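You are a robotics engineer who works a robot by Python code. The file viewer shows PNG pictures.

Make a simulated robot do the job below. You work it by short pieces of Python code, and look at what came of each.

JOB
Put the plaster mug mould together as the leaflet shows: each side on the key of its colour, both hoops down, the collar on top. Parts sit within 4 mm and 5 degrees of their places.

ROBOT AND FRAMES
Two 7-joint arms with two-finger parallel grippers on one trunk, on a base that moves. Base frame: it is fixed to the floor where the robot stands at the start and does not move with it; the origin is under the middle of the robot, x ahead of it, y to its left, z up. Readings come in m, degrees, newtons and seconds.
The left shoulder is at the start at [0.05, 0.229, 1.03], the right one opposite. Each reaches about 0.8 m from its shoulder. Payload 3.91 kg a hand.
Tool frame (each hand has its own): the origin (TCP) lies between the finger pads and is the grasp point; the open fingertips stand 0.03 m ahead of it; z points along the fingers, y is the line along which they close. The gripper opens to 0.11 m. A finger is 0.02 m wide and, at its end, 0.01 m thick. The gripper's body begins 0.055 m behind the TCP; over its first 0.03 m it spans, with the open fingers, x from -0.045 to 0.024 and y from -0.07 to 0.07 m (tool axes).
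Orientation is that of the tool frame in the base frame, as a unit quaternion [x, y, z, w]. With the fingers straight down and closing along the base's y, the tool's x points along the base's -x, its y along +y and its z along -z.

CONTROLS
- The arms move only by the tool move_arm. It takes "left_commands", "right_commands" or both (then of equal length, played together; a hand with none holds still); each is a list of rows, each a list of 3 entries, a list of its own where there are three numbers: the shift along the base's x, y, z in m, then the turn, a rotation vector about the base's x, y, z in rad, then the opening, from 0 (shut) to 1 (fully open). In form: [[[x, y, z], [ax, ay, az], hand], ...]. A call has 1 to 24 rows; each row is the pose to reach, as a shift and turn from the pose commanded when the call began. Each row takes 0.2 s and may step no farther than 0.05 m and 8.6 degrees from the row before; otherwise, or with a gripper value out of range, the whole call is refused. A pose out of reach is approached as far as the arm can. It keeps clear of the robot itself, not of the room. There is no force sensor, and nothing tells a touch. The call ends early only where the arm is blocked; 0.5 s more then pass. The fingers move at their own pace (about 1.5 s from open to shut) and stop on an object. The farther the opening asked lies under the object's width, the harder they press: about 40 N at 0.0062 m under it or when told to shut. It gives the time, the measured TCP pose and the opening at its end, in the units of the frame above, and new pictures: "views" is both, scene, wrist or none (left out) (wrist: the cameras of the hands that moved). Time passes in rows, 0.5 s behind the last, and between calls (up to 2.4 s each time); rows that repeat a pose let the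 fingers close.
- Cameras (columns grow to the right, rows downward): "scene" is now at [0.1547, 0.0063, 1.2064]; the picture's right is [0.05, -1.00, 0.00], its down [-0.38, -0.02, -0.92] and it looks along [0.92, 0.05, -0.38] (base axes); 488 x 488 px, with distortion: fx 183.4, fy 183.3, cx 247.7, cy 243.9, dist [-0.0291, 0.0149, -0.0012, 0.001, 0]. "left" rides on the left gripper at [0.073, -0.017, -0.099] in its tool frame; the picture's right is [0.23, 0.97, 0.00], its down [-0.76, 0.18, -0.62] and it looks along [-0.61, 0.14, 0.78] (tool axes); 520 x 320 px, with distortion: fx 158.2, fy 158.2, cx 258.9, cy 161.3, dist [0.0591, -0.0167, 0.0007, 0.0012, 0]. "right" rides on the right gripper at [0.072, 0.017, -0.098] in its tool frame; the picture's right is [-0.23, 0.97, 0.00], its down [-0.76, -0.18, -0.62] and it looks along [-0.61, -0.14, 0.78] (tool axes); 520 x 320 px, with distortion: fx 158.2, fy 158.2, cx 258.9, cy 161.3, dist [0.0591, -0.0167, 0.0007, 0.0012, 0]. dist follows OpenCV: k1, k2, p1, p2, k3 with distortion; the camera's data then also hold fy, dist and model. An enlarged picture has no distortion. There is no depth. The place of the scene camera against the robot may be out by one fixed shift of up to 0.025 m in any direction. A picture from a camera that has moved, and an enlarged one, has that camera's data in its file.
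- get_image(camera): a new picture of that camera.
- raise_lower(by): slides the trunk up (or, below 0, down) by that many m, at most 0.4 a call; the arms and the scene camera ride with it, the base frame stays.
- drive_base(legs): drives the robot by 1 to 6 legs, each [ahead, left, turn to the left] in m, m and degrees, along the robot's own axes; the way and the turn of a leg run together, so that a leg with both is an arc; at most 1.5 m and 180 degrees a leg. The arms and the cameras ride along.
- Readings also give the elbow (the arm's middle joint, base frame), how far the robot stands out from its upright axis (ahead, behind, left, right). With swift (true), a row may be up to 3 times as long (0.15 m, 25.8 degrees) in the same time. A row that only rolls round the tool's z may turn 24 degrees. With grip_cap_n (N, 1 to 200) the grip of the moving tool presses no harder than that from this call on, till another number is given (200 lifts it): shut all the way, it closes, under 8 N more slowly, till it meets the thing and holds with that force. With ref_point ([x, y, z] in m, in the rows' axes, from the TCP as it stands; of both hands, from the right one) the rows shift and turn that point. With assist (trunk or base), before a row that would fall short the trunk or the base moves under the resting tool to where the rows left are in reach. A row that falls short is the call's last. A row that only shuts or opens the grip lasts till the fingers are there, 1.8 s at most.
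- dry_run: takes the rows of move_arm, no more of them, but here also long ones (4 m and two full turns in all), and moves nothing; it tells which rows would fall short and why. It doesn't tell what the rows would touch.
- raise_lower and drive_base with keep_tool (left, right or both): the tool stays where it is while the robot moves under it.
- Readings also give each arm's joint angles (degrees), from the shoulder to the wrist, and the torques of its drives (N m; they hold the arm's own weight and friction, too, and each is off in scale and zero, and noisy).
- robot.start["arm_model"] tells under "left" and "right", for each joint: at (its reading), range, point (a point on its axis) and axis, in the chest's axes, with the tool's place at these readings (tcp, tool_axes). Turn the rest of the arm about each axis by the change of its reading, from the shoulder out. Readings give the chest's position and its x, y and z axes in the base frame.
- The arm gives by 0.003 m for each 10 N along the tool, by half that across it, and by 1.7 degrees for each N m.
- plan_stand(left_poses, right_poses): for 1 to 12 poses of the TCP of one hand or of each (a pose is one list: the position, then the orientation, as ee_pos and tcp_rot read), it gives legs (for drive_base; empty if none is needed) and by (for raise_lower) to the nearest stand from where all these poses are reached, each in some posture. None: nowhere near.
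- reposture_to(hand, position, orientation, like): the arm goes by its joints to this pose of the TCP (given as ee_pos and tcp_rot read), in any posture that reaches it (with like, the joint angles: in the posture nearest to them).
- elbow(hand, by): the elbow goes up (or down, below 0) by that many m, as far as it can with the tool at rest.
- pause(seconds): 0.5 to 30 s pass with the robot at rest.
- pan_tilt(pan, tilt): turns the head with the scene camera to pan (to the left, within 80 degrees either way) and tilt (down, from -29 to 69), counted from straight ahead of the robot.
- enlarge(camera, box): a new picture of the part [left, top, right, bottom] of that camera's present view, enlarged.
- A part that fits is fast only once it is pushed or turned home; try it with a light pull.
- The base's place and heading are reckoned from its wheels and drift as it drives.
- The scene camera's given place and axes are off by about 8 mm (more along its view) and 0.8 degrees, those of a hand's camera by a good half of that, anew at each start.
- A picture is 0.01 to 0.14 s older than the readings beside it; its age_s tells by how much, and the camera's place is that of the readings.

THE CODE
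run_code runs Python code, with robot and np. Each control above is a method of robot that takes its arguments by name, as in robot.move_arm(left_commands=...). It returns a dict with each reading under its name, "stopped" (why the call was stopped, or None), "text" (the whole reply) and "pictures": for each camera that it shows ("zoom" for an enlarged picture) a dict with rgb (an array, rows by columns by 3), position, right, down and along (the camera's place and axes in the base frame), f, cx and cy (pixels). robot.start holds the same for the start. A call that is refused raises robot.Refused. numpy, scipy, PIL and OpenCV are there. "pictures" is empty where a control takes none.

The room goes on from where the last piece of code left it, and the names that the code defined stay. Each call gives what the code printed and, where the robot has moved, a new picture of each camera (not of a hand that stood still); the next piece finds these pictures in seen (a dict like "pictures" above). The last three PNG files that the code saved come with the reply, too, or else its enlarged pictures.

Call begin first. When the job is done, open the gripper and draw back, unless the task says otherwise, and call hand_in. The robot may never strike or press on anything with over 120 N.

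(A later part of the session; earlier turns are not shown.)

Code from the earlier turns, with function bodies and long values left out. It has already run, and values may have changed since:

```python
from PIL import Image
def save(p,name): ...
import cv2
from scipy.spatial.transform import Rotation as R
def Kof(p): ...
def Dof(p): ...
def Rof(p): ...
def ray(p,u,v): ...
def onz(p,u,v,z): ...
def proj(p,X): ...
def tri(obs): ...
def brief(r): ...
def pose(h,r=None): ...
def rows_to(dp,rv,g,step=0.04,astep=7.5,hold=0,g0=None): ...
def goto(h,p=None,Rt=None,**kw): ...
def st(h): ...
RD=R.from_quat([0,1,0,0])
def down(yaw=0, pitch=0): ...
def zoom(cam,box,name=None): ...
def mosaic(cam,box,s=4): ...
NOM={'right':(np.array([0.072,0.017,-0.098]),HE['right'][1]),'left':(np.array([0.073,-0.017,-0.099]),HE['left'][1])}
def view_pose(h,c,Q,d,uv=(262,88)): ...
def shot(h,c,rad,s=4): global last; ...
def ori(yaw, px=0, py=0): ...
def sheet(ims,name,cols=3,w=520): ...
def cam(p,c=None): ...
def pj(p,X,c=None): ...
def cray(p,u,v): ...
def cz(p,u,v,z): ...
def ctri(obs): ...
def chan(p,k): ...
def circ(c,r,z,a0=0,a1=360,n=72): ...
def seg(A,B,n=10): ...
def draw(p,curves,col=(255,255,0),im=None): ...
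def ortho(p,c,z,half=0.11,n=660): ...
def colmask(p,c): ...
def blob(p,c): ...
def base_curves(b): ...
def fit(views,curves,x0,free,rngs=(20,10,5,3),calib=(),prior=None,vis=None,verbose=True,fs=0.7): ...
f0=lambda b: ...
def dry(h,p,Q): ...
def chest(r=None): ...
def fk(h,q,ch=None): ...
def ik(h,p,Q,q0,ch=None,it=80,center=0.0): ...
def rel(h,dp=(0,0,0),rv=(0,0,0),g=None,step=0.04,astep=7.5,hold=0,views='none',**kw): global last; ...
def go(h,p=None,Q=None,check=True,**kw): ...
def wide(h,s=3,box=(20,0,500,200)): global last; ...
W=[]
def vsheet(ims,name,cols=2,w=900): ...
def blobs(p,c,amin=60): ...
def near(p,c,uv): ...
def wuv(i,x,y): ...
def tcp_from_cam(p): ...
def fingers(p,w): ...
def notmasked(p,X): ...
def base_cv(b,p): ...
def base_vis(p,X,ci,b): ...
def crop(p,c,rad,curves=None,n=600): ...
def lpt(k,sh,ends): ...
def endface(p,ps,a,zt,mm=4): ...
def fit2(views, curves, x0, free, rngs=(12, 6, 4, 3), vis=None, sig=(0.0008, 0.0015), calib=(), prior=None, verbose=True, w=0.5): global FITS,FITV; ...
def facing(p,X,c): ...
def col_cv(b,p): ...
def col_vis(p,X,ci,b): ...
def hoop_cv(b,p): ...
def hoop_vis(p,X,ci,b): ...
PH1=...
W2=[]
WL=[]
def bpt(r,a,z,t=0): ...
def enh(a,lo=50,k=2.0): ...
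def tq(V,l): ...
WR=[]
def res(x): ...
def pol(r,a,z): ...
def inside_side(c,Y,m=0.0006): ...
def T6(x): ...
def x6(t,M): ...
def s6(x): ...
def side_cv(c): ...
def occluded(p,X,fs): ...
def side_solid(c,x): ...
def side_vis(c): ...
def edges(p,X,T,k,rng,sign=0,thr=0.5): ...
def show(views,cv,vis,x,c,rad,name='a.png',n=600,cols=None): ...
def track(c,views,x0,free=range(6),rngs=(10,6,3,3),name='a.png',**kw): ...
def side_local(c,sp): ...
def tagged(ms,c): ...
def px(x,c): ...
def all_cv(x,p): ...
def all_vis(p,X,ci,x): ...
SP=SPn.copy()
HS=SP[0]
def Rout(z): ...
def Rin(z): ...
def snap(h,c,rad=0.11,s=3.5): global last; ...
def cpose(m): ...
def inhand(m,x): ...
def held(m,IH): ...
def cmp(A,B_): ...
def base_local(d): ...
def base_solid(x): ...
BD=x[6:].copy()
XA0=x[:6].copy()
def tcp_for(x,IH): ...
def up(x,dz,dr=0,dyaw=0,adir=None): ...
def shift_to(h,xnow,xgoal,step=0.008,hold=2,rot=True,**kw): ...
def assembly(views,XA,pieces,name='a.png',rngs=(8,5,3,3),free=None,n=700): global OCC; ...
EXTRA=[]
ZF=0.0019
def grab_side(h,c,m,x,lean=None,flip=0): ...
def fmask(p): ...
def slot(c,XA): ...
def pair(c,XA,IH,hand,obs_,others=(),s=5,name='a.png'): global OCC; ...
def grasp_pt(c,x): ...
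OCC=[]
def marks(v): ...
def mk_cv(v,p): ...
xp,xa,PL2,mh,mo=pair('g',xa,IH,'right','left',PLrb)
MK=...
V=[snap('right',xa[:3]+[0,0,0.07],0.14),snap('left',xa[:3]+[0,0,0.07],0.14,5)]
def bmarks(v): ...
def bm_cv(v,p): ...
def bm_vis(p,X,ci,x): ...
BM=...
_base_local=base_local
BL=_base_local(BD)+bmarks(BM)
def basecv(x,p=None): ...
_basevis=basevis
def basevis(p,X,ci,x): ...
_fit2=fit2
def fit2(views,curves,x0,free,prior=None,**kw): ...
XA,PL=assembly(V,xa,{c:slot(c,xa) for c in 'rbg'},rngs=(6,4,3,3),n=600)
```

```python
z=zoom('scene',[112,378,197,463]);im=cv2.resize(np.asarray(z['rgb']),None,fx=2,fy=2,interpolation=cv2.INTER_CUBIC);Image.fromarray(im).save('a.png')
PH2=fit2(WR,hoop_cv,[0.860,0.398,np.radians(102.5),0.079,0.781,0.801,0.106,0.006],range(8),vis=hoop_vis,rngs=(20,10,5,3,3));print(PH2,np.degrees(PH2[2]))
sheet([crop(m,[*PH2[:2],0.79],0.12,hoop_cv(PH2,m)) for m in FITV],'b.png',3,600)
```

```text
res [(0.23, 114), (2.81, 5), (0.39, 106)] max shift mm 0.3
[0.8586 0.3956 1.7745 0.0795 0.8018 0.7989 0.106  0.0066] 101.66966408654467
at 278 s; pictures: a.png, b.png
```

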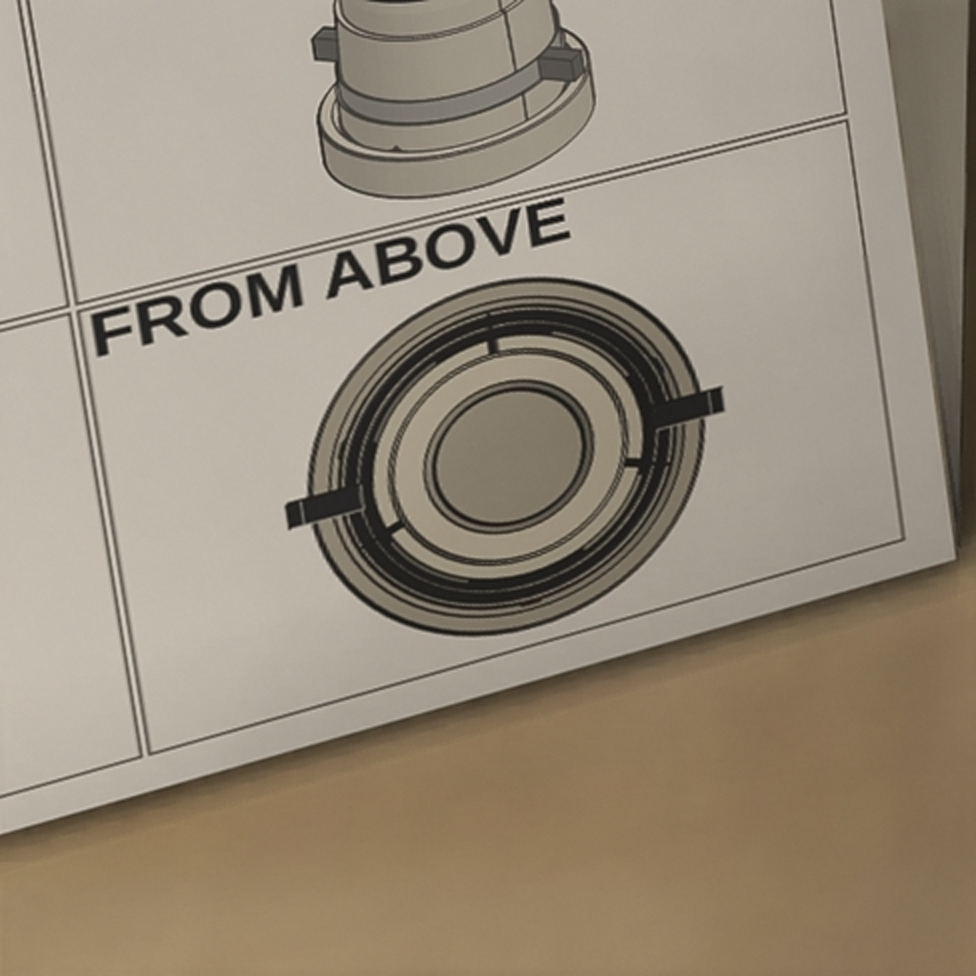

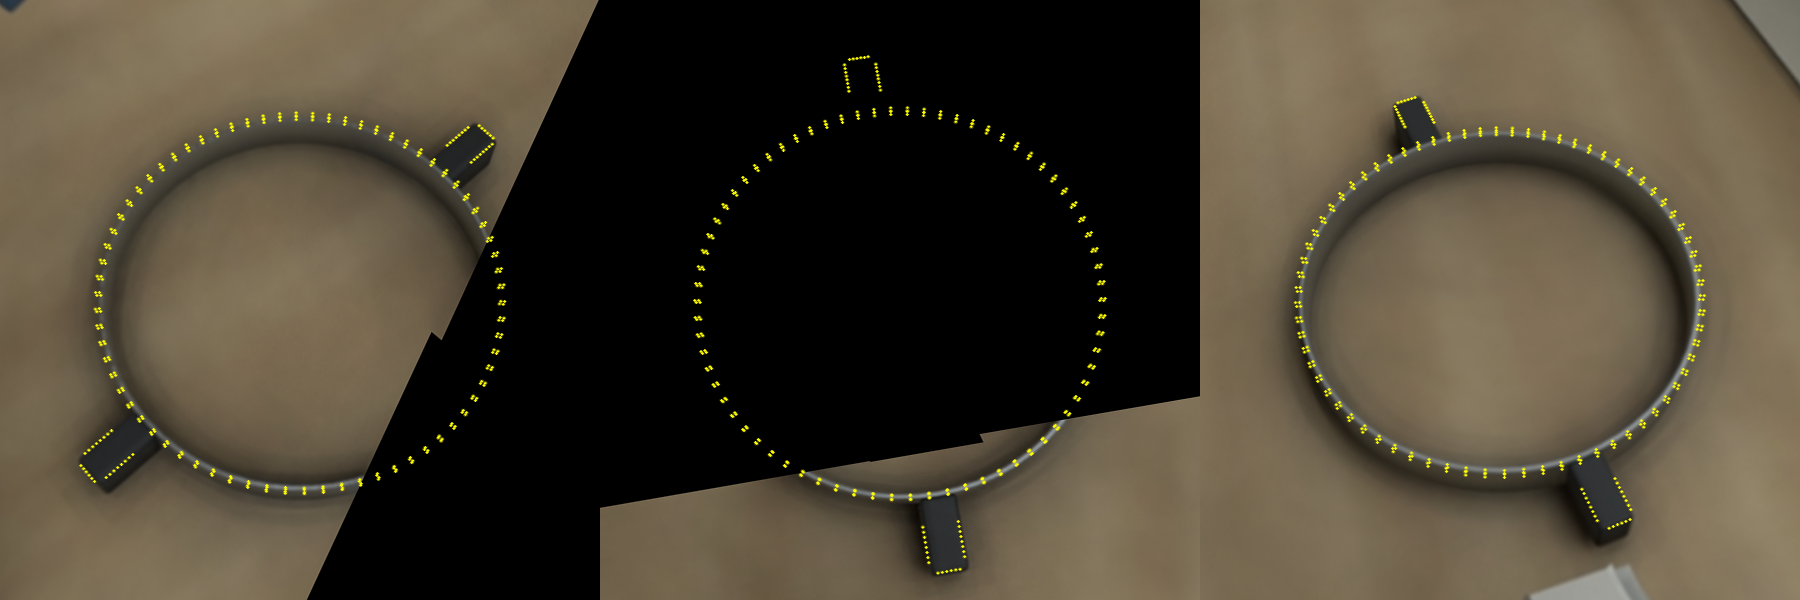

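```python
LF=np.array([[0.557,0.046,0.78],[0.465,0.455,0.78],[0.611,0.487,1.042],[0.703,0.078,1.042]])
u,v_=np.meshgrid(np.linspace(0,1,30),np.linspace(0,1,24));LFP=(LF[0]+u[...,None]*(LF[1]-LF[0])+v_[...,None]*(LF[3]-LF[0])).reshape(-1,3)
def segd(A,B_,P):
    t=np.clip((P-A)@(B_-A)/((B_-A)@(B_-A)),0,1);return np.linalg.norm(P-(A+t[:,None]*(B_-A)),axis=1).min()
def clear(h,q,ch=None):
    P,Rm,pts,_=fk(h,q,ch);return dict(upper=round(segd(pts[1],pts[3],LFP),3),fore=round(segd(pts[3],pts[5],LFP),3),hand=round(segd(pts[5],P,LFP),3),cam=round(np.linalg.norm(LFP-(P+Rm@NOM[h][0]),axis=1).min(),3))
def lug_grasp(c,zb,az,Rband,lean,rT=0.0118,zT=0.0068):
    """TCP pose to pinch the lug at azimuth az (deg) of a hoop with centre c and underside zb; camera outward, wrist leaning outward"""
    Q=R.from_euler('z',az-180,degrees=True)*R.from_euler('y',-lean,degrees=True)*RD
    T=np.r_[c[:2],zb]+pol(Rband+rT,az,zT);return T-Q.apply([0,0,0.03]),Q
for lean in (10,20,25):
    P,Q=lug_grasp(PH2,0.781,101.7,0.0795,lean)
    for ch in ([0.262,0.28,1.23],[0.262,0.32,1.23]):
        ch=(np.array(ch),np.eye(3));q,e,mg,pts=ik('left',P,Q,[80,45,-90,65,-90,80,120],ch=ch);print(lean,P,Q.as_matrix()[:,2].round(2),q.round(0),round(e,4),clear('left',q,ch))
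for ry in (-0.07,-0.12,-0.17):
    ch=(np.array([0.27,ry,1.23]),np.eye(3))
    P,Q=lug_grasp(XA,1.05,80,0.0795,20);q,e,mg,pts=ik('left',P,Q,[100,30,-100,90,-80,80,120],ch=ch,center=0.3);print('L hand-over',q.round(0),round(e,4),clear('left',q,ch))
    for z in (1.05,0.839):
        P,Q=lug_grasp(XA,z,-100,0.0795,25);q,e,mg,pts=ik('right',P,Q,[80,40,-90,100,-90,70,130],ch=ch,center=0.3);print('R',z,q.round(0),round(e,4))
```

```text
10 [0.8391 0.4901 0.8173] [ 0.04 -0.17 -0.98] [ 67.  27. -91.  51. -91.  63. 125.] 0.0001 {'upper': np.float64(0.165), 'fore': np.float64(0.123), 'hand': np.float64(0.227), 'cam': np.float64(0.253)}
10 [0.8391 0.4901 0.8173] [ 0.04 -0.17 -0.98] [ 67.  22. -91.  51. -92.  62. 129.] 0.0002 {'upper': np.float64(0.18), 'fore': np.float64(0.135), 'hand': np.float64(0.227), 'cam': np.float64(0.253)}
20 [0.838 0.495 0.816] [ 0.07 -0.33 -0.94] [ 63.  30. -86.  52. -83.  59. 116.] 0.0 {'upper': np.float64(0.181), 'fore': np.float64(0.139), 'hand': np.float64(0.23), 'cam': np.float64(0.266)}
20 [0.838 0.495 0.816] [ 0.07 -0.33 -0.94] [ 64.  27. -87.  53. -86.  58. 121.] 0.0 {'upper': np.float64(0.199), 'fore': np.float64(0.153), 'hand': np.float64(0.23), 'cam': np.float64(0.266)}
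25 [0.8375 0.4974 0.815 ] [ 0.09 -0.41 -0.91] [ 62.  32. -83.  51. -79.  57. 110.] 0.0 {'upper': np.float64(0.186), 'fore': np.float64(0.146), 'hand': np.float64(0.235), 'cam': np.float64(0.273)}
25 [0.8375 0.4974 0.815 ] [ 0.09 -0.41 -0.91] [ 62.  28. -84.  53. -81.  56. 116.] 0.0 {'upper': np.float64(0.206), 'fore': np.float64(0.161), 'hand': np.float64(0.235), 'cam': np.float64(0.273)}
L hand-over [ 102.   24. -100.   93.  -68.   68.  146.] 0.0 {'upper': np.float64(0.252), 'fore': np.float64(0.228), 'hand': np.float64(0.154), 'cam': np.float64(0.121)}
R 1.05 [ 91.  65. -86. 116. -75.  72. 150.] 0.0
R 0.839 [ 56.  58. -82. 105. -97.  54. 141.] 0.0
L hand-over [101.  32. -98.  98. -69.  70. 142.] 0.0 {'upper': np.float64(0.248), 'fore': np.float64(0.226), 'hand': np.float64(0.154), 'cam': np.float64(0.121)}
R 1.05 [ 93.  57. -89. 117. -78.  69. 158.] 0.0
R 0.839 [  53.   51.  -78.  106. -104.   58.  150.] 0.0
L hand-over [100.  40. -97. 100. -69.  73. 137.] 0.0 {'upper': np.float64(0.248), 'fore': np.float64(0.224), 'hand': np.float64(0.154), 'cam': np.float64(0.121)}
R 1.05 [ 95.  49. -91. 116. -80.  67. 166.] 0.0
R 0.839 [  49.   43.  -72.  105. -111.   63.  156.] 0.0
at 278 s; pictures: none, as the robot has not moved
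```

```python
go('right',[0.62,-0.50,1.15],ori(-240,10,5));go('left',[0.78,0.16,1.18],ori(260,10,-10));st('left');st('right')
last=robot.drive_base(legs=[[-0.035,0,0.4],[0,0.37,0]]);brief(last)
P,Q=lug_grasp(PH2,0.781,101.7,0.0795,20)
go('left',P+[0,0.02,0.22],Q);go('left',P+[0,0.01,0.09],Q,g=0.4,step=0.025,hold=2);st('left');print(clear('left',last['left_joint angles']))
m=snap('left',[*PH2[:2],0.79],0.125)
PH=fit2([m],hoop_cv,np.r_[PH2[:4],0.781,0.801,0.106,0.0062],[0,1,2],vis=hoop_vis,rngs=(14,8,4,3));print(PH,np.degrees(PH[2]))
sheet([crop(m,[*PH[:2],0.79],0.12,hoop_cv(PH,m),800) for m in FITV],'a.png',1,800)
```

```text
left t 280.9 p [0.7781 0.1606 1.1813] z [ 0.1767 -0.1729 -0.969 ] y [ 0.9671 -0.1525  0.2036] w 0.1101 q [125.5, 52.5, -112.2, 100.5, -68.4, 78.7, 125.1] elb [0.5196, 0.3924, 1.3442]
right t 280.9 p [ 0.6212 -0.5009  1.1497] z [ 0.1705  0.0876 -0.9815] y [-0.8512 -0.4887 -0.1915] w 0.1098 q [80.3, 98.1, -60.2, 119.5, -77.8, 95.8, 83.3] elb [0.3147, -0.6107, 1.2449]
stopped None
time_s 285.1
left_ee_pos [0.7439, 0.5411, 1.1809]
left_tcp_rot [0.757, 0.641, 0.011, 0.122]
left_grip_width 0.1101
left_joint angles [125.4, 52.5, -112.2, 100.4, -68.4, 78.7, 124.8]
left_elbow [0.4823, 0.7664, 1.3416]
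right_ee_pos [0.5893, -0.1213, 1.1495]
right_tcp_rot [0.863, -0.496, 0.053, -0.079]
right_grip_width 0.1098
right_joint angles [80.3, 98.1, -60.2, 119.5, -77.9, 95.8, 83.3]
right_elbow [0.2881, -0.2341, 1.2466]
robot x, y, heading [0.2639, 0.3058, -0.1]
chest position [0.2624, 0.3067, 1.2303]
trunk travel left (down, up) [-0.451, 0.052]
left t 288.3 p [0.8374 0.5033 0.9054] z [ 0.0725 -0.3343 -0.9397] y [0.9802 0.1981 0.0051] w 0.0438 q [87.2, 33.6, -115.0, 66.2, -62.5, 52.4, 122.8] elb [0.58, 0.6912, 1.2069]
{'upper': np.float64(0.255), 'fore': np.float64(0.195), 'hand': np.float64(0.225), 'cam': np.float64(0.231)}
res [(1.0, 104)] max shift mm 1.1
[0.8614 0.3922 1.7634 0.0795 0.781  0.801  0.106  0.0062] 101.03794846199227
at 289 s; pictures: scene, right, left, a.png
```

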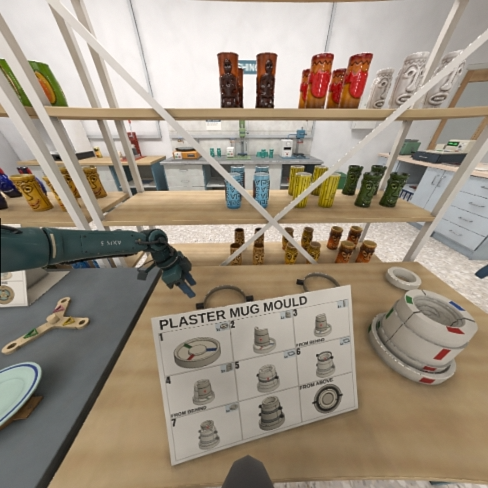

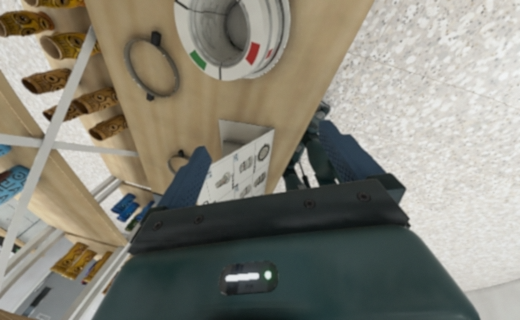

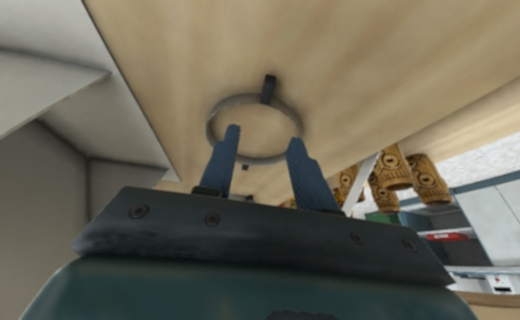

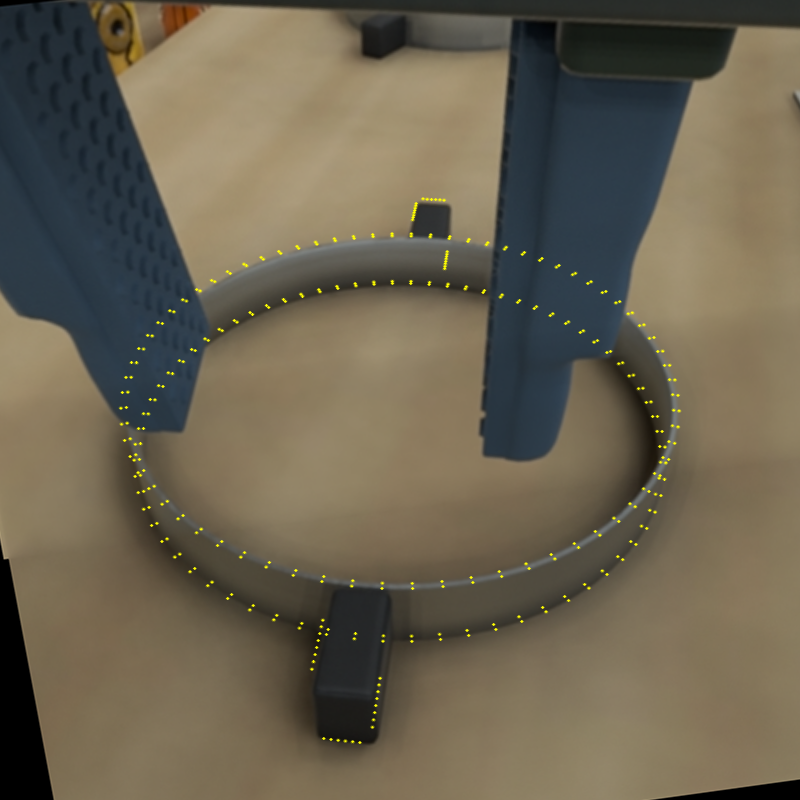

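```python
# hoop shape: Rtop(outer),Rbot(outer),thick,H,Rlug,halfw
def hoop_curves(x,hs,p):
    t,M=T6(x);Rt,Rb,th,H,Rl,w=hs;o=(cam(p)[0]-t)@M
    C=[circ((0,0),Rt,H),circ((0,0),Rb,0),circ((0,0),Rb-th,0),circ((0,0),Rt-th,H)]
    for sg in (1,-1):
        for s2 in (1,-1):
            z=0.0005 if (o[1]-s2*w)*s2>0 else H-0.0005
            C.append(seg([sg*(Rb+0.006),s2*w,z],[sg*(Rl-0.004),s2*w,z],8))
        z=0.0005 if (o[0]-sg*Rl)*sg>0 else H-0.0005
        C.append(seg([sg*Rl,-w+0.002,z],[sg*Rl,w-0.002,z],5))
        for s2 in (1,-1): C.append(seg([sg*(Rl-0.0005),s2*w,0.004],[sg*(Rl-0.0005),s2*w,H-0.004],5))
    return [(X@M.T+t,T@M.T,'any',0) for X,T in C]
def hoop_solid(x,hs):
    t,M=T6(x);Rt,Rb,th,H,Rl,w=hs
    def f(Y):
        Y=(Y-t)@M;r=np.hypot(Y[...,0],Y[...,1]);z=Y[...,2];Ro=Rb+(Rt-Rb)*z/H
        return (z>0.001)&(z<H-0.001)&(((r<Ro+0.0003)&(r>Ro-th-0.0008))|((r>Ro)&(r<Rl-0.001)&(np.abs(Y[...,1])<w-0.0008)))
    return f
def hoop_visible(p,X,ci,x,hs,oth=()):
    t,M=T6(x);Y=(X-t)@M;o=(cam(p)[0]-t)@M;ok=notmasked(p,X)
    if ci<4:
        n=Y[:,:2]/np.linalg.norm(Y[:,:2],axis=1)[:,None];v=o-Y;v/=np.linalg.norm(v,axis=1)[:,None];d=(v[:,:2]*n).sum(1)
        ok&=[d<-0.12,d>0.12,d<-0.12,d>0.12][ci]&(np.abs(Y[:,1])>0.016)
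        if oth: ok&=~occluded(p,X,list(oth))
        return ok
    k=(ci-4)%5;sg=1 if ci<9 else -1
    if k>=3:
        s2=1 if k==3 else -1;ok&=((o[0]-sg*hs[4])*sg>0)!=((o[1]-s2*hs[5])*s2>0)
    return ok&~occluded(p,X,[hoop_solid(x,hs)]+list(oth))
HB=np.array([0.0788,0.0803,0.0015,0.02,0.106,0.0063]);HSm=np.array([0.0707,0.0722,0.0015,0.02,0.0982,0.0063])
vs=[dict(m,k=0),dict(WR[0],k=1),dict(WR[2],k=1)]
pz=lambda x,p:np.r_[x[6+4*p['k']:10+4*p['k']],0,0]
x=fit2(vs,lambda x,p:hoop_curves(pz(x,p),x[:6],p),np.r_[HB,PH[0],PH[1],0.781,PH[2],PH2[0],PH2[1],0.781,PH2[2]],[0,1,3,4,5]+list(range(6,14)),vis=lambda p,X,ci,x:hoop_visible(p,X,ci,pz(x,p),x[:6]),rngs=(7,5,3,3));print(x)
HB=x[:6].copy();XH=np.r_[x[6:10],0,0]
show(FITV,lambda x,p:hoop_curves(pz(x,p),x[:6],p),lambda p,X,ci,x:hoop_visible(p,X,ci,pz(x,p),x[:6]),x,XH[:3]+[0,0,0.01],0.12)
vs=[W[i] for i in (2,3,4,6)]+[WL[2],WL[3],W2[1]]
x=fit2(vs,lambda x,p:hoop_curves(np.r_[x[6:10],0,0],x[:6],p),np.r_[HSm,PH1[0],PH1[1],0.780,PH1[2]],[0,1,3,4,5,6,7,8,9],vis=lambda p,X,ci,x:hoop_visible(p,X,ci,np.r_[x[6:10],0,0],x[:6]),rngs=(5,3,3));print(x)
HSm=x[:6].copy();XH1=np.r_[x[6:10],0,0]
```

```text
res [(0.23, 115), (0.39, 123), (0.74, 119)] max shift mm 0.2
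[0.0791 0.0791 0.0015 0.0201 0.1065 0.0065 0.8612 0.3911 0.7775 1.7677
 0.8602 0.3944 0.7766 1.7732]
res [(0.26, 143), (0.22, 134), (0.29, 150), (0.49, 147), (0.22, 144), (0.39, 134), (0.33, 139)] max shift mm 0.8
[0.0714 0.0715 0.0015 0.0203 0.0986 0.0063 0.9454 0.0092 0.7784 1.3221]
at 289 s; pictures: a.png
```

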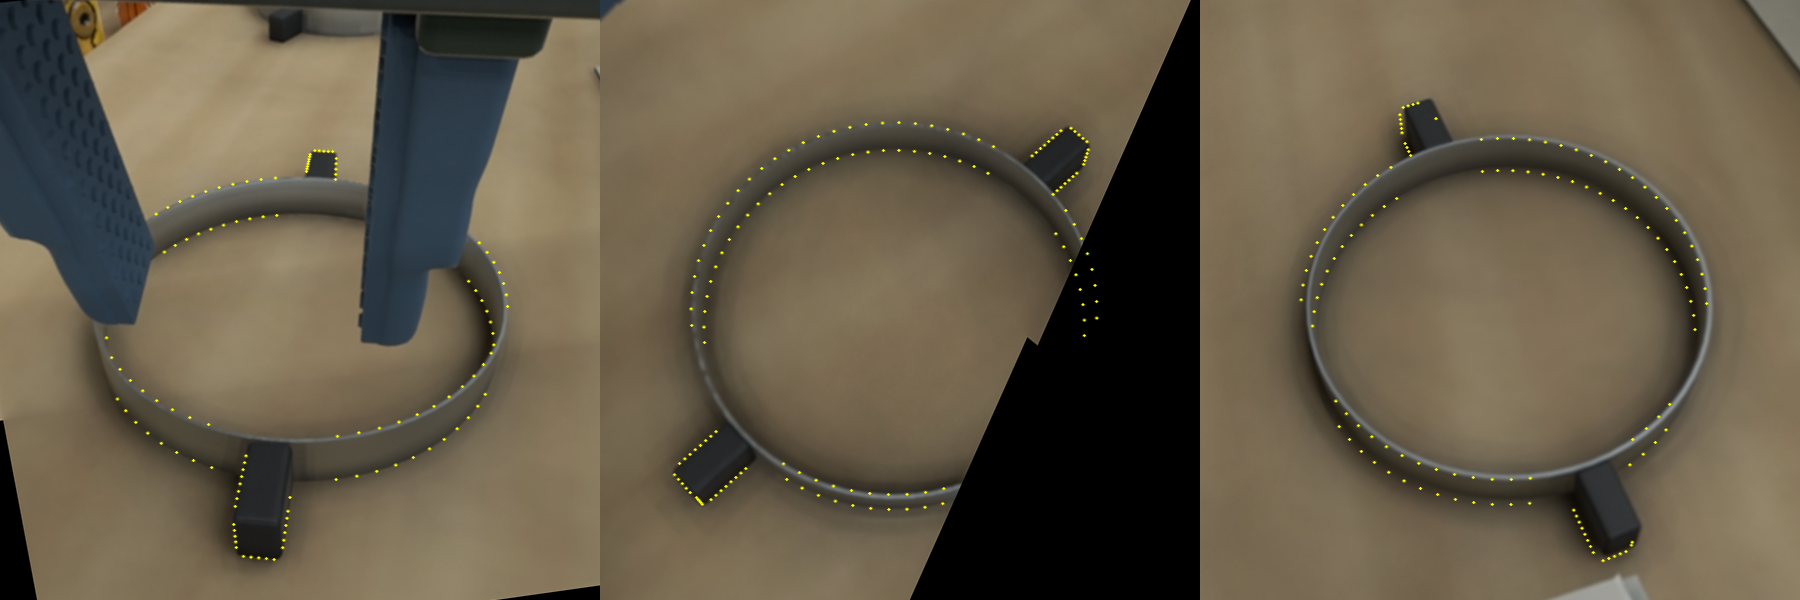

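```python
def hfit(views,x0,hs,free=range(6),oth=(),name='a.png',rngs=(7,4,3,3),**kw):
    x=fit2(views,lambda x,p:hoop_curves(x,hs,p),x0,free,vis=lambda p,X,ci,x:hoop_visible(p,X,ci,x,hs,oth),rngs=rngs,**kw);print('hoop',s6(x))
    if name: show(FITV,lambda x,p:hoop_curves(x,hs,p),lambda p,X,ci,x:hoop_visible(p,X,ci,x,hs,oth),x,x[:3]+[0,0,0.01],0.125,name)
    return x
mA=m
P,Q=lug_grasp(XH,0.781,np.degrees(XH[3]),0.079,20);Pc,Qc=cpose(m)
rel('left',P+[0,0.002,0.025]-Pc,(Q*Qc.inv()).as_rotvec(),step=0.015,hold=2);st('left')
m=snap('left',XH[:3]+[0,0,0.01],0.125)
x=fit2([mA,m],lambda x,p:hoop_curves(np.r_[x[6:10],0,0],x[:6],p),np.r_[HB,XH[:4]],[0,1,3,4,6,7,8,9],vis=lambda p,X,ci,x:hoop_visible(p,X,ci,np.r_[x[6:10],0,0],x[:6]),rngs=(8,5,3,3));print(x)
XH=hfit([m],np.r_[x[6:10],0,0],x[:6],free=[0,1,2,3]);HB2=x[:6].copy()
P,Q=lug_grasp(XH,XH[2],np.degrees(XH[3]),HB2[0],20);print(P-cpose(m)[0])
```

```text
left t 290.3 p [0.8421 0.4925 0.8412] z [ 0.0699 -0.3372 -0.9388] y [0.9803 0.1975 0.0021] w 0.0438 q [78.5, 27.8, -113.6, 55.8, -61.5, 49.0, 117.6] elb [0.588, 0.6634, 1.164]
res [(0.16, 115), (0.16, 102)] max shift mm 0.6
[0.0788 0.0789 0.0015 0.0198 0.1063 0.0065 0.8607 0.3923 0.7778 1.7694]
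res [(0.2, 102)] max shift mm 0.0
hoop xyz [0.8606 0.3929 0.7774] yaw 101.5 tilt [0. 0.]
[-0.0001 -0.0021 -0.0278]
at 291 s; pictures: scene, left, a.png
```

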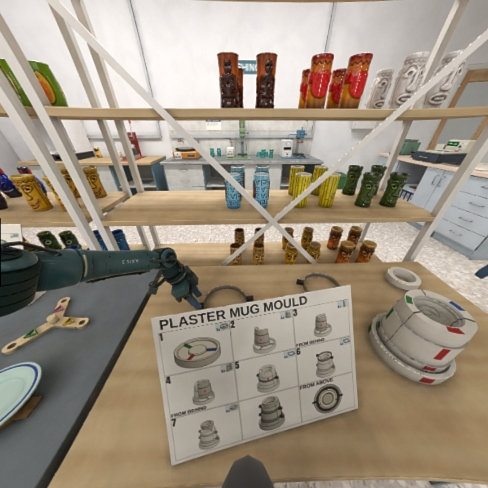

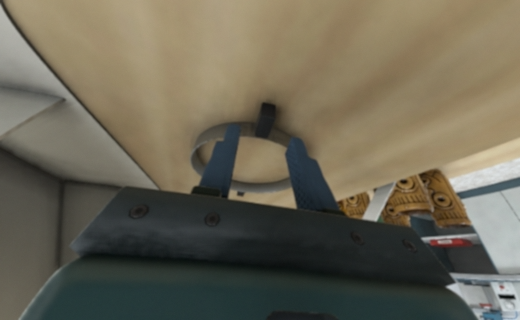

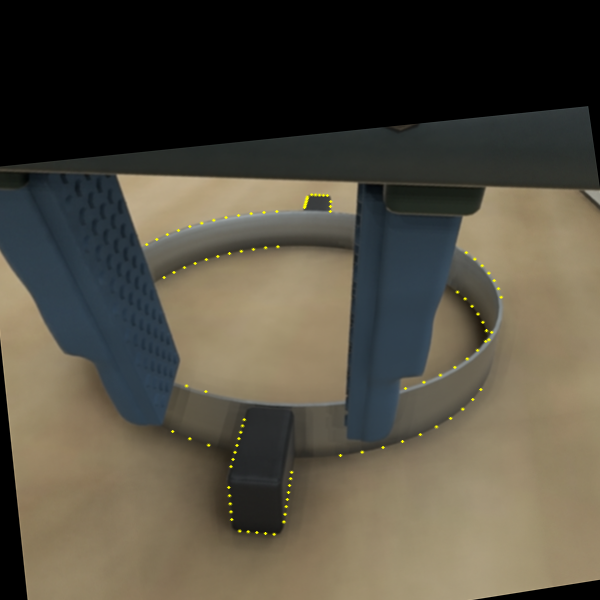

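```python
HB=HB2;print(last['left_joint torques'])
rel('left',[0,-0.002,-0.026],step=0.006,hold=2);st('left');print(last['left_joint torques'])
rel('left',g=0.18,hold=2);rel('left',g=0.0,hold=5,grip_cap_n=200);st('left');print(last['left_joint torques'])
m2=snap('left',XH[:3]+[0,0,0.01],0.125);x2=hfit([m2],XH,HB,name=None);IH0=inhand(m2,x2)
rel('left',[0,0,0.03],step=0.008,hold=2);st('left')
m3=snap('left',XH[:3]+[0,0,0.04],0.125);x3=hfit([m3],held(m3,IH0),HB,rngs=(12,7,4,3));IH=inhand(m3,x3);cmp(IH0,IH)
```

```text
[15.39, 2.45, 5.02, 0.99, -0.02, -0.3, 0.04]
left t 292.3 p [0.8424 0.4924 0.8146] z [ 0.0697 -0.3346 -0.9398] y [0.9803 0.1976 0.0024] w 0.0438 q [74.9, 25.5, -112.8, 51.0, -60.9, 48.0, 114.7] elb [0.5855, 0.6486, 1.1451]
[14.85, 1.91, 5.21, 0.76, 0.09, -0.29, -0.03]
left t 295.1 p [0.8424 0.4924 0.8146] z [ 0.0697 -0.3346 -0.9398] y [0.9803 0.1976 0.0024] w 0.013 q [74.8, 25.5, -112.8, 51.0, -60.8, 48.1, 114.7] elb [0.5879, 0.6519, 1.1481]
[15.65, 2.15, 5.32, 0.65, 0.01, -0.41, 0.04]
res [(0.11, 56)] max shift mm 0.0
hoop xyz [0.8618 0.3907 0.7785] yaw 101.4 tilt [-0.  -0.1]
left t 296.9 p [0.842  0.4924 0.8452] z [ 0.0687 -0.3362 -0.9393] y [0.98   0.1988 0.0006] w 0.013 q [78.9, 28.2, -113.6, 56.7, -61.9, 49.1, 118.2] elb [0.5883, 0.6651, 1.167]
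res [(0.08, 58)] max shift mm 0.0
hoop xyz [0.8608 0.3902 0.8081] yaw 101.3 tilt [-0.1  0.1]
in-hand change mm [-0.1 -0.1  0. ] deg [ 0.03 -0.06  0.05]
at 297 s; pictures: scene, left, a.png
```

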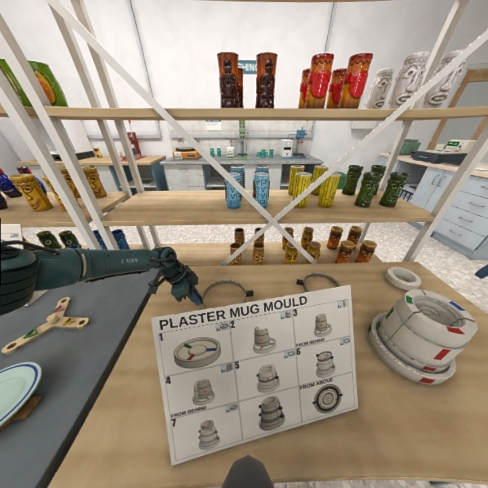

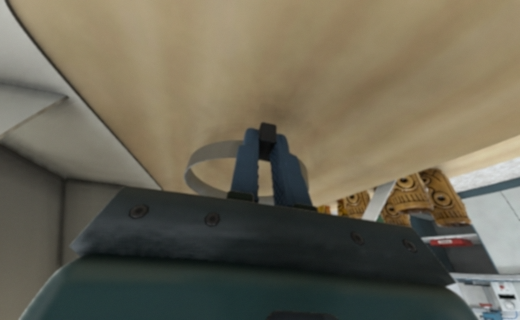

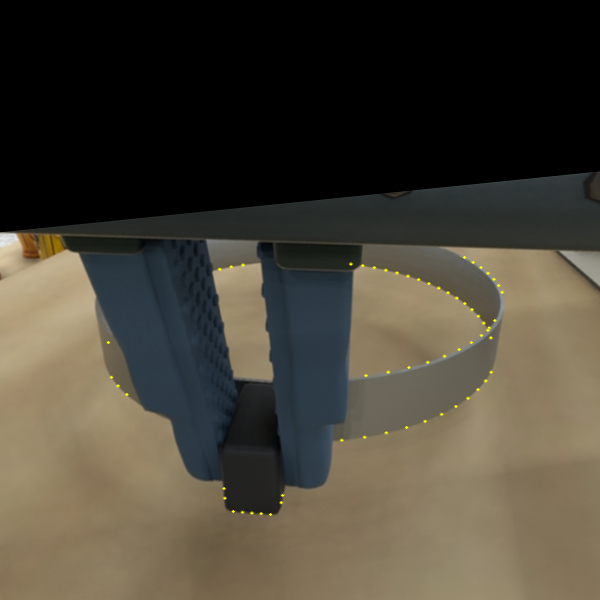

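```python
rel('left',[0,0,0.15],step=0.025);rel('left',[0,0,0.16],step=0.025);st('left')
P,Q=tcp_for([0.75,0.27,1.12,np.radians(80),0,0],IH);print(go('left',P,Q,step=0.025,astep=4,hold=1));st('left')
go('right',[0.58,-0.16,1.15],ori(-270,5,20),g=0.45)
last=robot.drive_base(legs=[[0,-0.37,0]]);brief(last)
```

```text
left t 301.1 p [0.8431 0.4936 1.1546] z [ 0.0687 -0.3362 -0.9393] y [0.98   0.1988 0.0006] w 0.013 q [111.0, 34.8, -108.3, 68.7, -57.0, 77.3, 131.2] elb [0.565, 0.6974, 1.3231]
True
left t 302.9 p [0.7656 0.3692 1.1563] z [-0.0543 -0.3393 -0.9391] y [ 0.9855 -0.1696  0.0043] w 0.013 q [112.9, 27.3, -105.6, 82.6, -54.3, 74.7, 130.3] elb [0.5745, 0.6579, 1.3368]
stopped None
time_s 308.0
left_ee_pos [0.7635, -0.0068, 1.1563]
left_tcp_rot [0.756, 0.631, -0.133, 0.113]
left_grip_width 0.013
left_joint angles [112.9, 27.2, -105.6, 82.6, -54.3, 74.7, 130.3]
left_elbow [0.5786, 0.2866, 1.3379]
right_ee_pos [0.5722, -0.5326, 1.1498]
right_tcp_rot [-0.692, 0.699, 0.09, 0.155]
right_grip_width 0.0493
right_joint angles [77.3, 101.2, -61.8, 105.2, -63.8, 96.8, 99.0]
right_elbow [0.2629, -0.603, 1.2463]
robot x, y, heading [0.26, -0.0633, -0.8]
chest position [0.2591, -0.064, 1.2306]
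trunk travel left (down, up) [-0.451, 0.052]
at 308 s; pictures: scene, right, left
```

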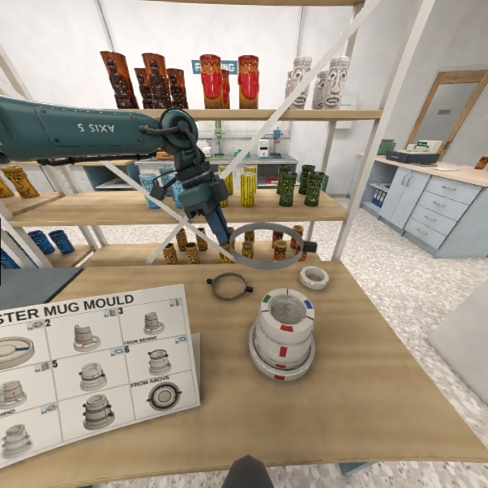

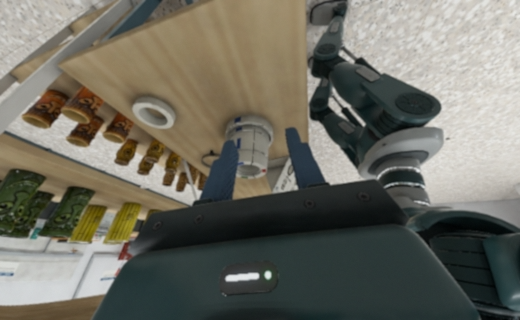

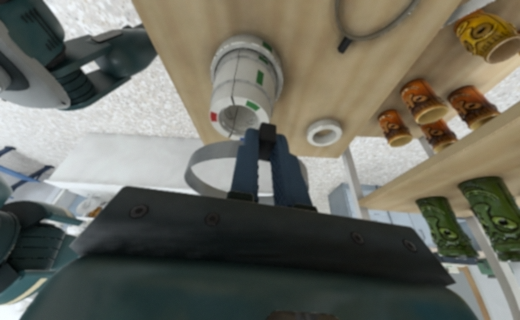

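```python
xh=np.array([0.706,-0.168,1.02,np.radians(80),0,0])
P,Q=tcp_for(xh+[0,0,0.08,0,0,0],IH);go('left',P,Q,step=0.025);P,Q=tcp_for(xh,IH);go('left',P,Q,step=0.02,hold=1);st('left')
P,Q=lug_grasp(xh,1.02,-100,0.079,25)
go('right',P+[-0.02,-0.10,0.08],Q);go('right',P+[0,-0.015,0.045],Q,step=0.02,hold=2);st('right')
ml=snap('left',xh[:3]+[0,0,0.01],0.125);m=snap('right',xh[:3]+[0,0,0.01],0.125);x0=held(ml,IH);print(s6(x0))
xh=hfit([ml,m],x0,HB,rngs=(12,7,4,3));cmp(IH,inhand(ml,xh))
```

```text
left t 310.6 p [ 0.7248 -0.066   1.0584] z [-0.0541 -0.3367 -0.9401] y [ 0.9855 -0.1696  0.0041] w 0.013 q [106.1, 21.0, -110.6, 91.0, -62.3, 59.3, 141.3] elb [0.5996, 0.2566, 1.3075]
right t 313.6 p [ 0.6883 -0.2845  1.0997] z [ 0.075   0.4147 -0.9068] y [-0.9848  0.1735 -0.002 ] w 0.0493 q [77.8, 62.8, -66.6, 111.4, -77.2, 82.6, 147.6] elb [0.4599, -0.56, 1.198]
xyz [ 0.7065 -0.1682  1.0214] yaw 80.1 tilt [ 0.2 -0.1]
res [(0.57, 55), (0.47, 81)] max shift mm 0.9
hoop xyz [ 0.7083 -0.1666  1.0217] yaw 80.5 tilt [ 0.  -0.1]
in-hand change mm [ 1.7  1.5 -0.9] deg [-0.21 -0.13 -0.35]
at 315 s; pictures: scene, right, left, a.png
```

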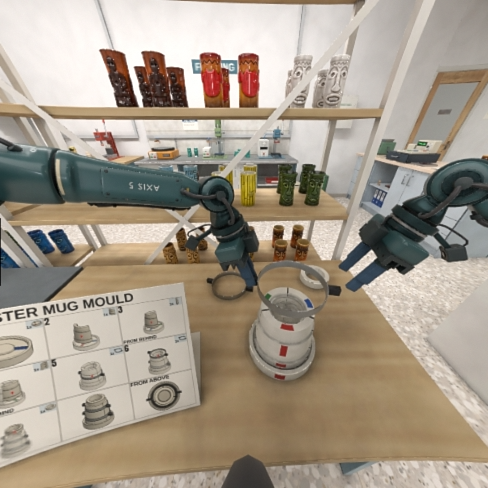

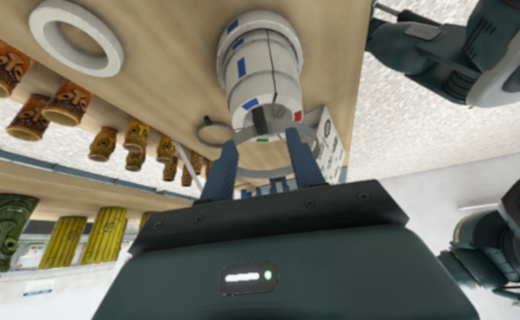

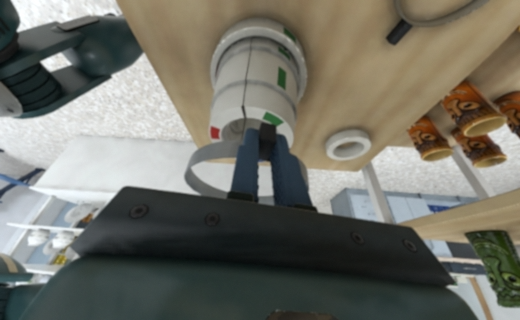

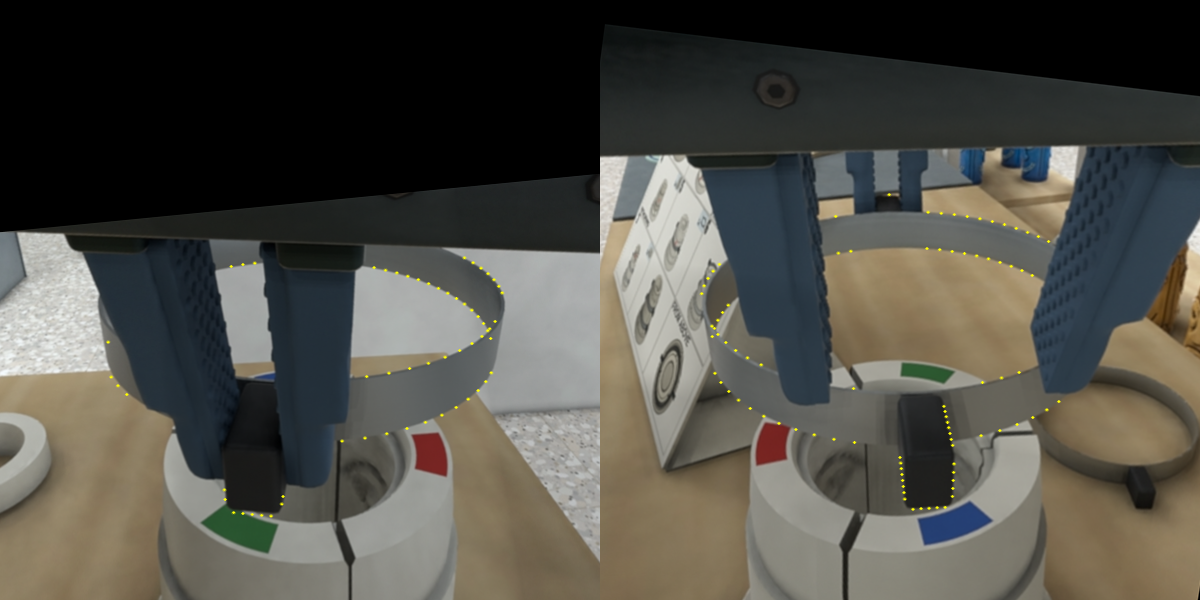

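```python
x=hfit([m],xh,HB,free=[0,1,2,3],name=None)
P,Q=lug_grasp(x,x[2],np.degrees(x[3])+180,0.079,25,rT=0.012,zT=0.003);Pc,Qc=cpose(m);print(P-Pc)
rel('right',P-Pc+[0,-0.001,0.02],(Q*Qc.inv()).as_rotvec(),step=0.015,g=0.33,hold=1);rel('right',[0,0.001,-0.02],step=0.008,hold=2);st('right')
m=snap('right',xh[:3]+[0,0,0.01],0.125);x=hfit([m],x,HB,free=[0,1,2,3])
P,Q=lug_grasp(x,x[2],np.degrees(x[3])+180,0.079,25,rT=0.012,zT=0.003);Pc,Qc=cpose(m);print((P-Pc)*1000,np.degrees((Q*Qc.inv()).as_rotvec()))
```

```text
res [(0.28, 85)] max shift mm 0.0
hoop xyz [ 0.7098 -0.1652  1.021 ] yaw 80.4 tilt [ 0.  -0.1]
[ 0.0029  0.0188 -0.0477]
right t 316.8 p [ 0.6916 -0.2666  1.0513] z [ 0.0664  0.4171 -0.9064] y [-0.9865  0.1639  0.0031] w 0.0364 q [72.7, 60.7, -69.5, 111.8, -82.6, 76.8, 147.6] elb [0.4638, -0.5557, 1.1884]
res [(0.45, 59)] max shift mm 0.0
hoop xyz [ 0.7086 -0.1641  1.0215] yaw 80.5 tilt [ 0.  -0.1]
[-0.4944  1.9072  0.2909] [ 0.1078 -0.0008 -0.0043]
at 317 s; pictures: scene, right, a.png
```

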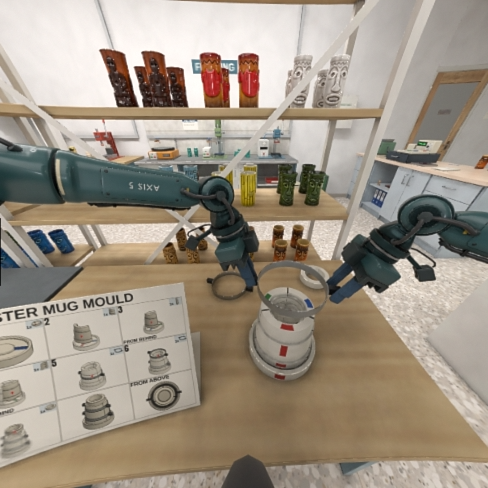

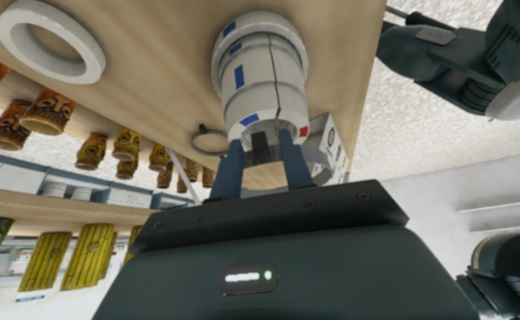

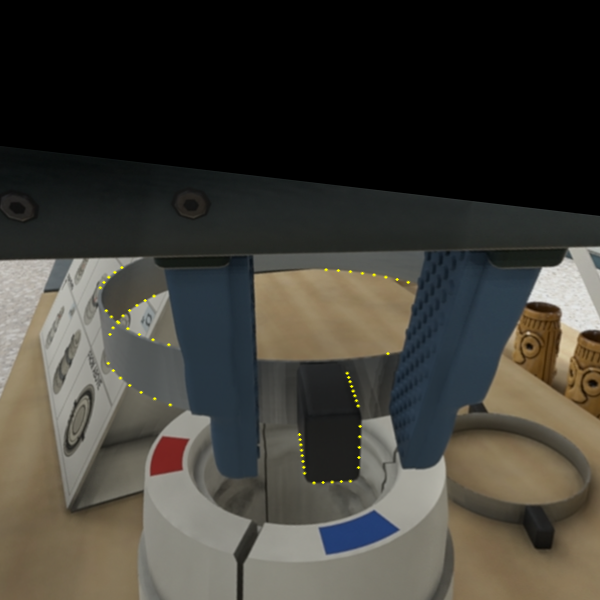

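```python
rel('right',[-0.0004,0.001,0],hold=1)
rel('right',g=0.18,hold=2);rel('right',g=0.0,hold=5,grip_cap_n=200);st('right')
assert 0.010<last['right_grip_width']<0.015
rel('left',g=0.3,hold=4);st('left')
rel('left',[0.003,0.015,0.05],step=0.012,hold=1);go('left',[0.76,0.0,1.14],ori(260,0,-12),g=1.0,hold=1);st('left')
m=snap('right',xh[:3]+[0,0,0.01],0.125);ml=snap('left',xh[:3]+[0,0,0.01],0.125,4.5)
xh=hfit([m,ml],x,HB,rngs=(12,7,4,3));IH=inhand(m,hfit([m],xh,HB,free=[0,1,2],name=None))
```

```text
right t 320.6 p [ 0.6921 -0.2656  1.0509] z [ 0.0677  0.4157 -0.907 ] y [-0.9864  0.1642  0.0016] w 0.0131 q [72.7, 60.5, -69.5, 111.9, -82.7, 76.8, 147.7] elb [0.4666, -0.5565, 1.1863]
left t 322.2 p [ 0.7249 -0.0664  1.0584] z [-0.0565 -0.3362 -0.9401] y [ 0.9857 -0.1686  0.001 ] w 0.0332 q [106.4, 21.1, -110.3, 91.0, -61.9, 59.8, 141.4] elb [0.5996, 0.2574, 1.3021]
left t 325.4 p [ 0.7605 -0.0053  1.1391] z [ 0.0001 -0.2048 -0.9788] y [ 0.9842 -0.1733  0.0363] w 0.1098 q [115.0, 24.4, -108.7, 84.8, -60.0, 75.0, 134.8] elb [0.577, 0.2721, 1.3443]
res [(0.63, 59), (0.42, 117)] max shift mm 1.2
hoop xyz [ 0.7077 -0.1664  1.0215] yaw 80.4 tilt [0.1 0.1]
res [(0.22, 59)] max shift mm 0.0
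hoop xyz [ 0.7087 -0.1633  1.0209] yaw 80.4 tilt [0.1 0.1]
at 326 s; pictures: scene, right, left, a.png
```

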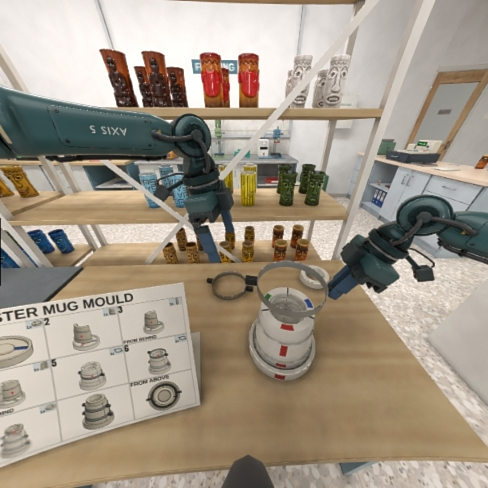

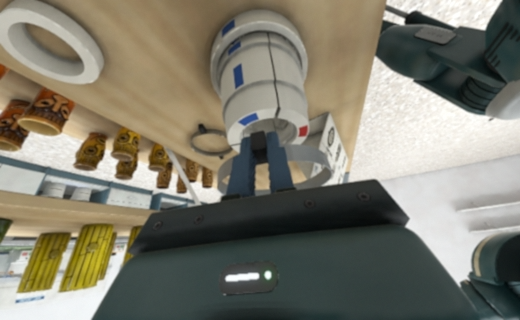

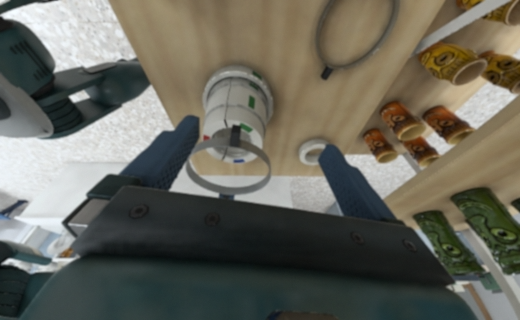

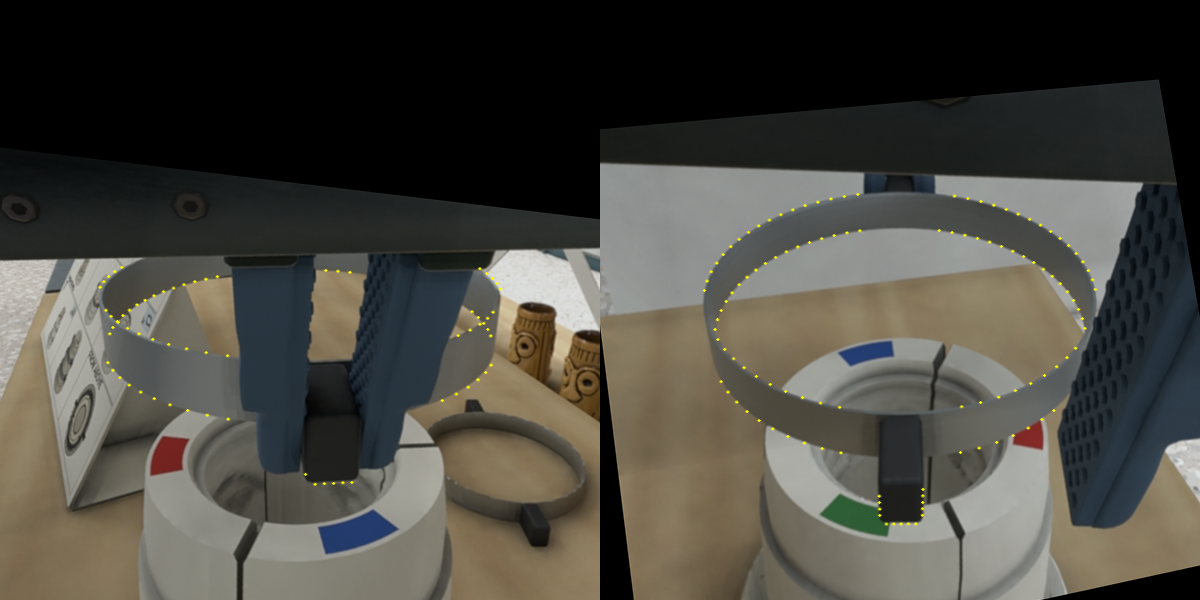

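```python
def mould_curves(x):
    out=[]
    for c in 'rbg':
        C=side_cv(c)(slot(c,x));out+=[cc for i,cc in enumerate(C) if i in (0,1) or i>=16]
    return out
NM=len(mould_curves(XA))
def mould_solid(x):
    def f(Y):
        r=np.hypot(Y[...,0]-x[0],Y[...,1]-x[1]);z=Y[...,2]-x[2]-ZF
        return (z>0)&(z<HS-0.0006)&(r>Rin(z)+0.0006)&(r<Rout(z)-0.0006)
    return f
def scene_fit(views,xa,hoops,name='a.png',rngs=(8,5,3,3),n=800,freeR=False,zc=0.07,rad=0.14):
    """hoops: list of (pose, shape)"""
    NB=len(BL);NH=14
    def unpack(x): return [(x[6+7*i:12+7*i],np.array(hs)+x[12+7*i]*np.array([1,1,0,0,1.3,0])) for i,(_,hs) in enumerate(hoops)]
    def cv(x,p):
        out=mould_curves(x[:6])+basecv(x[:6])
        for y,hs in unpack(x): out+=hoop_curves(y,hs,p)
        return out
    def vis(p,X,ci,x):
        global OCC
        H=unpack(x);hs_=[hoop_solid(y,hs) for y,hs in H];ms=mould_solid(x[:6])
        if ci<NM: return notmasked(p,X)&~occluded(p,X,hs_+[ms]+EXTRA)
        if ci<NM+NB:
            OCC=hs_+[ms]+EXTRA;return basevis(p,X,ci-NM,x[:6])&(not 3<=ci-NM<10)
        i,k=divmod(ci-NM-NB,NH);return hoop_visible(p,X,k,H[i][0],H[i][1],[ms]+EXTRA+[s_ for j,s_ in enumerate(hs_) if j!=i])
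    x0=np.concatenate([xa]+[np.r_[y,0] for y,_ in hoops]);free=[0,1,2,3]+[6+7*i+j for i in range(len(hoops)) for j in range(7 if freeR else 6)]
    x=fit2(views,cv,x0,free,rngs=rngs,vis=vis);print('base',s6(x[:6]))
    for y,hs in unpack(x): print('hoop R %.4f'%hs[0],'off mm',((y[:3]-x[:3]-[0,0,ZF])*1000).round(1),'yaw off',round((np.degrees(y[3]-x[3])+90+90)%180-90,2),'tilt',np.degrees(y[4:]).round(2))
    if name: show(FITV,cv,vis,x,x[:3]+[0,0,zc],rad,name,n=n)
    return x[:6],unpack(x)
xa,H=scene_fit([snap('right',XA[:3]+[0,0,0.12],0.19),snap('left',XA[:3]+[0,0,0.12],0.19,4.5)],XA,[(xh,HB)],freeR=True,rngs=(12,7,4,3),zc=0.12,rad=0.17)
```

```text
res [(0.62, 355), (0.5, 455)] max shift mm 0.4
base xyz [ 0.7053 -0.1665  0.811 ] yaw 169.9 tilt [0. 0.]
hoop R 0.0780 off mm [  2.6   0.4 209.3] yaw off 0.4 tilt [ 0.04 -0.04]
at 327 s; pictures: scene, a.png
```

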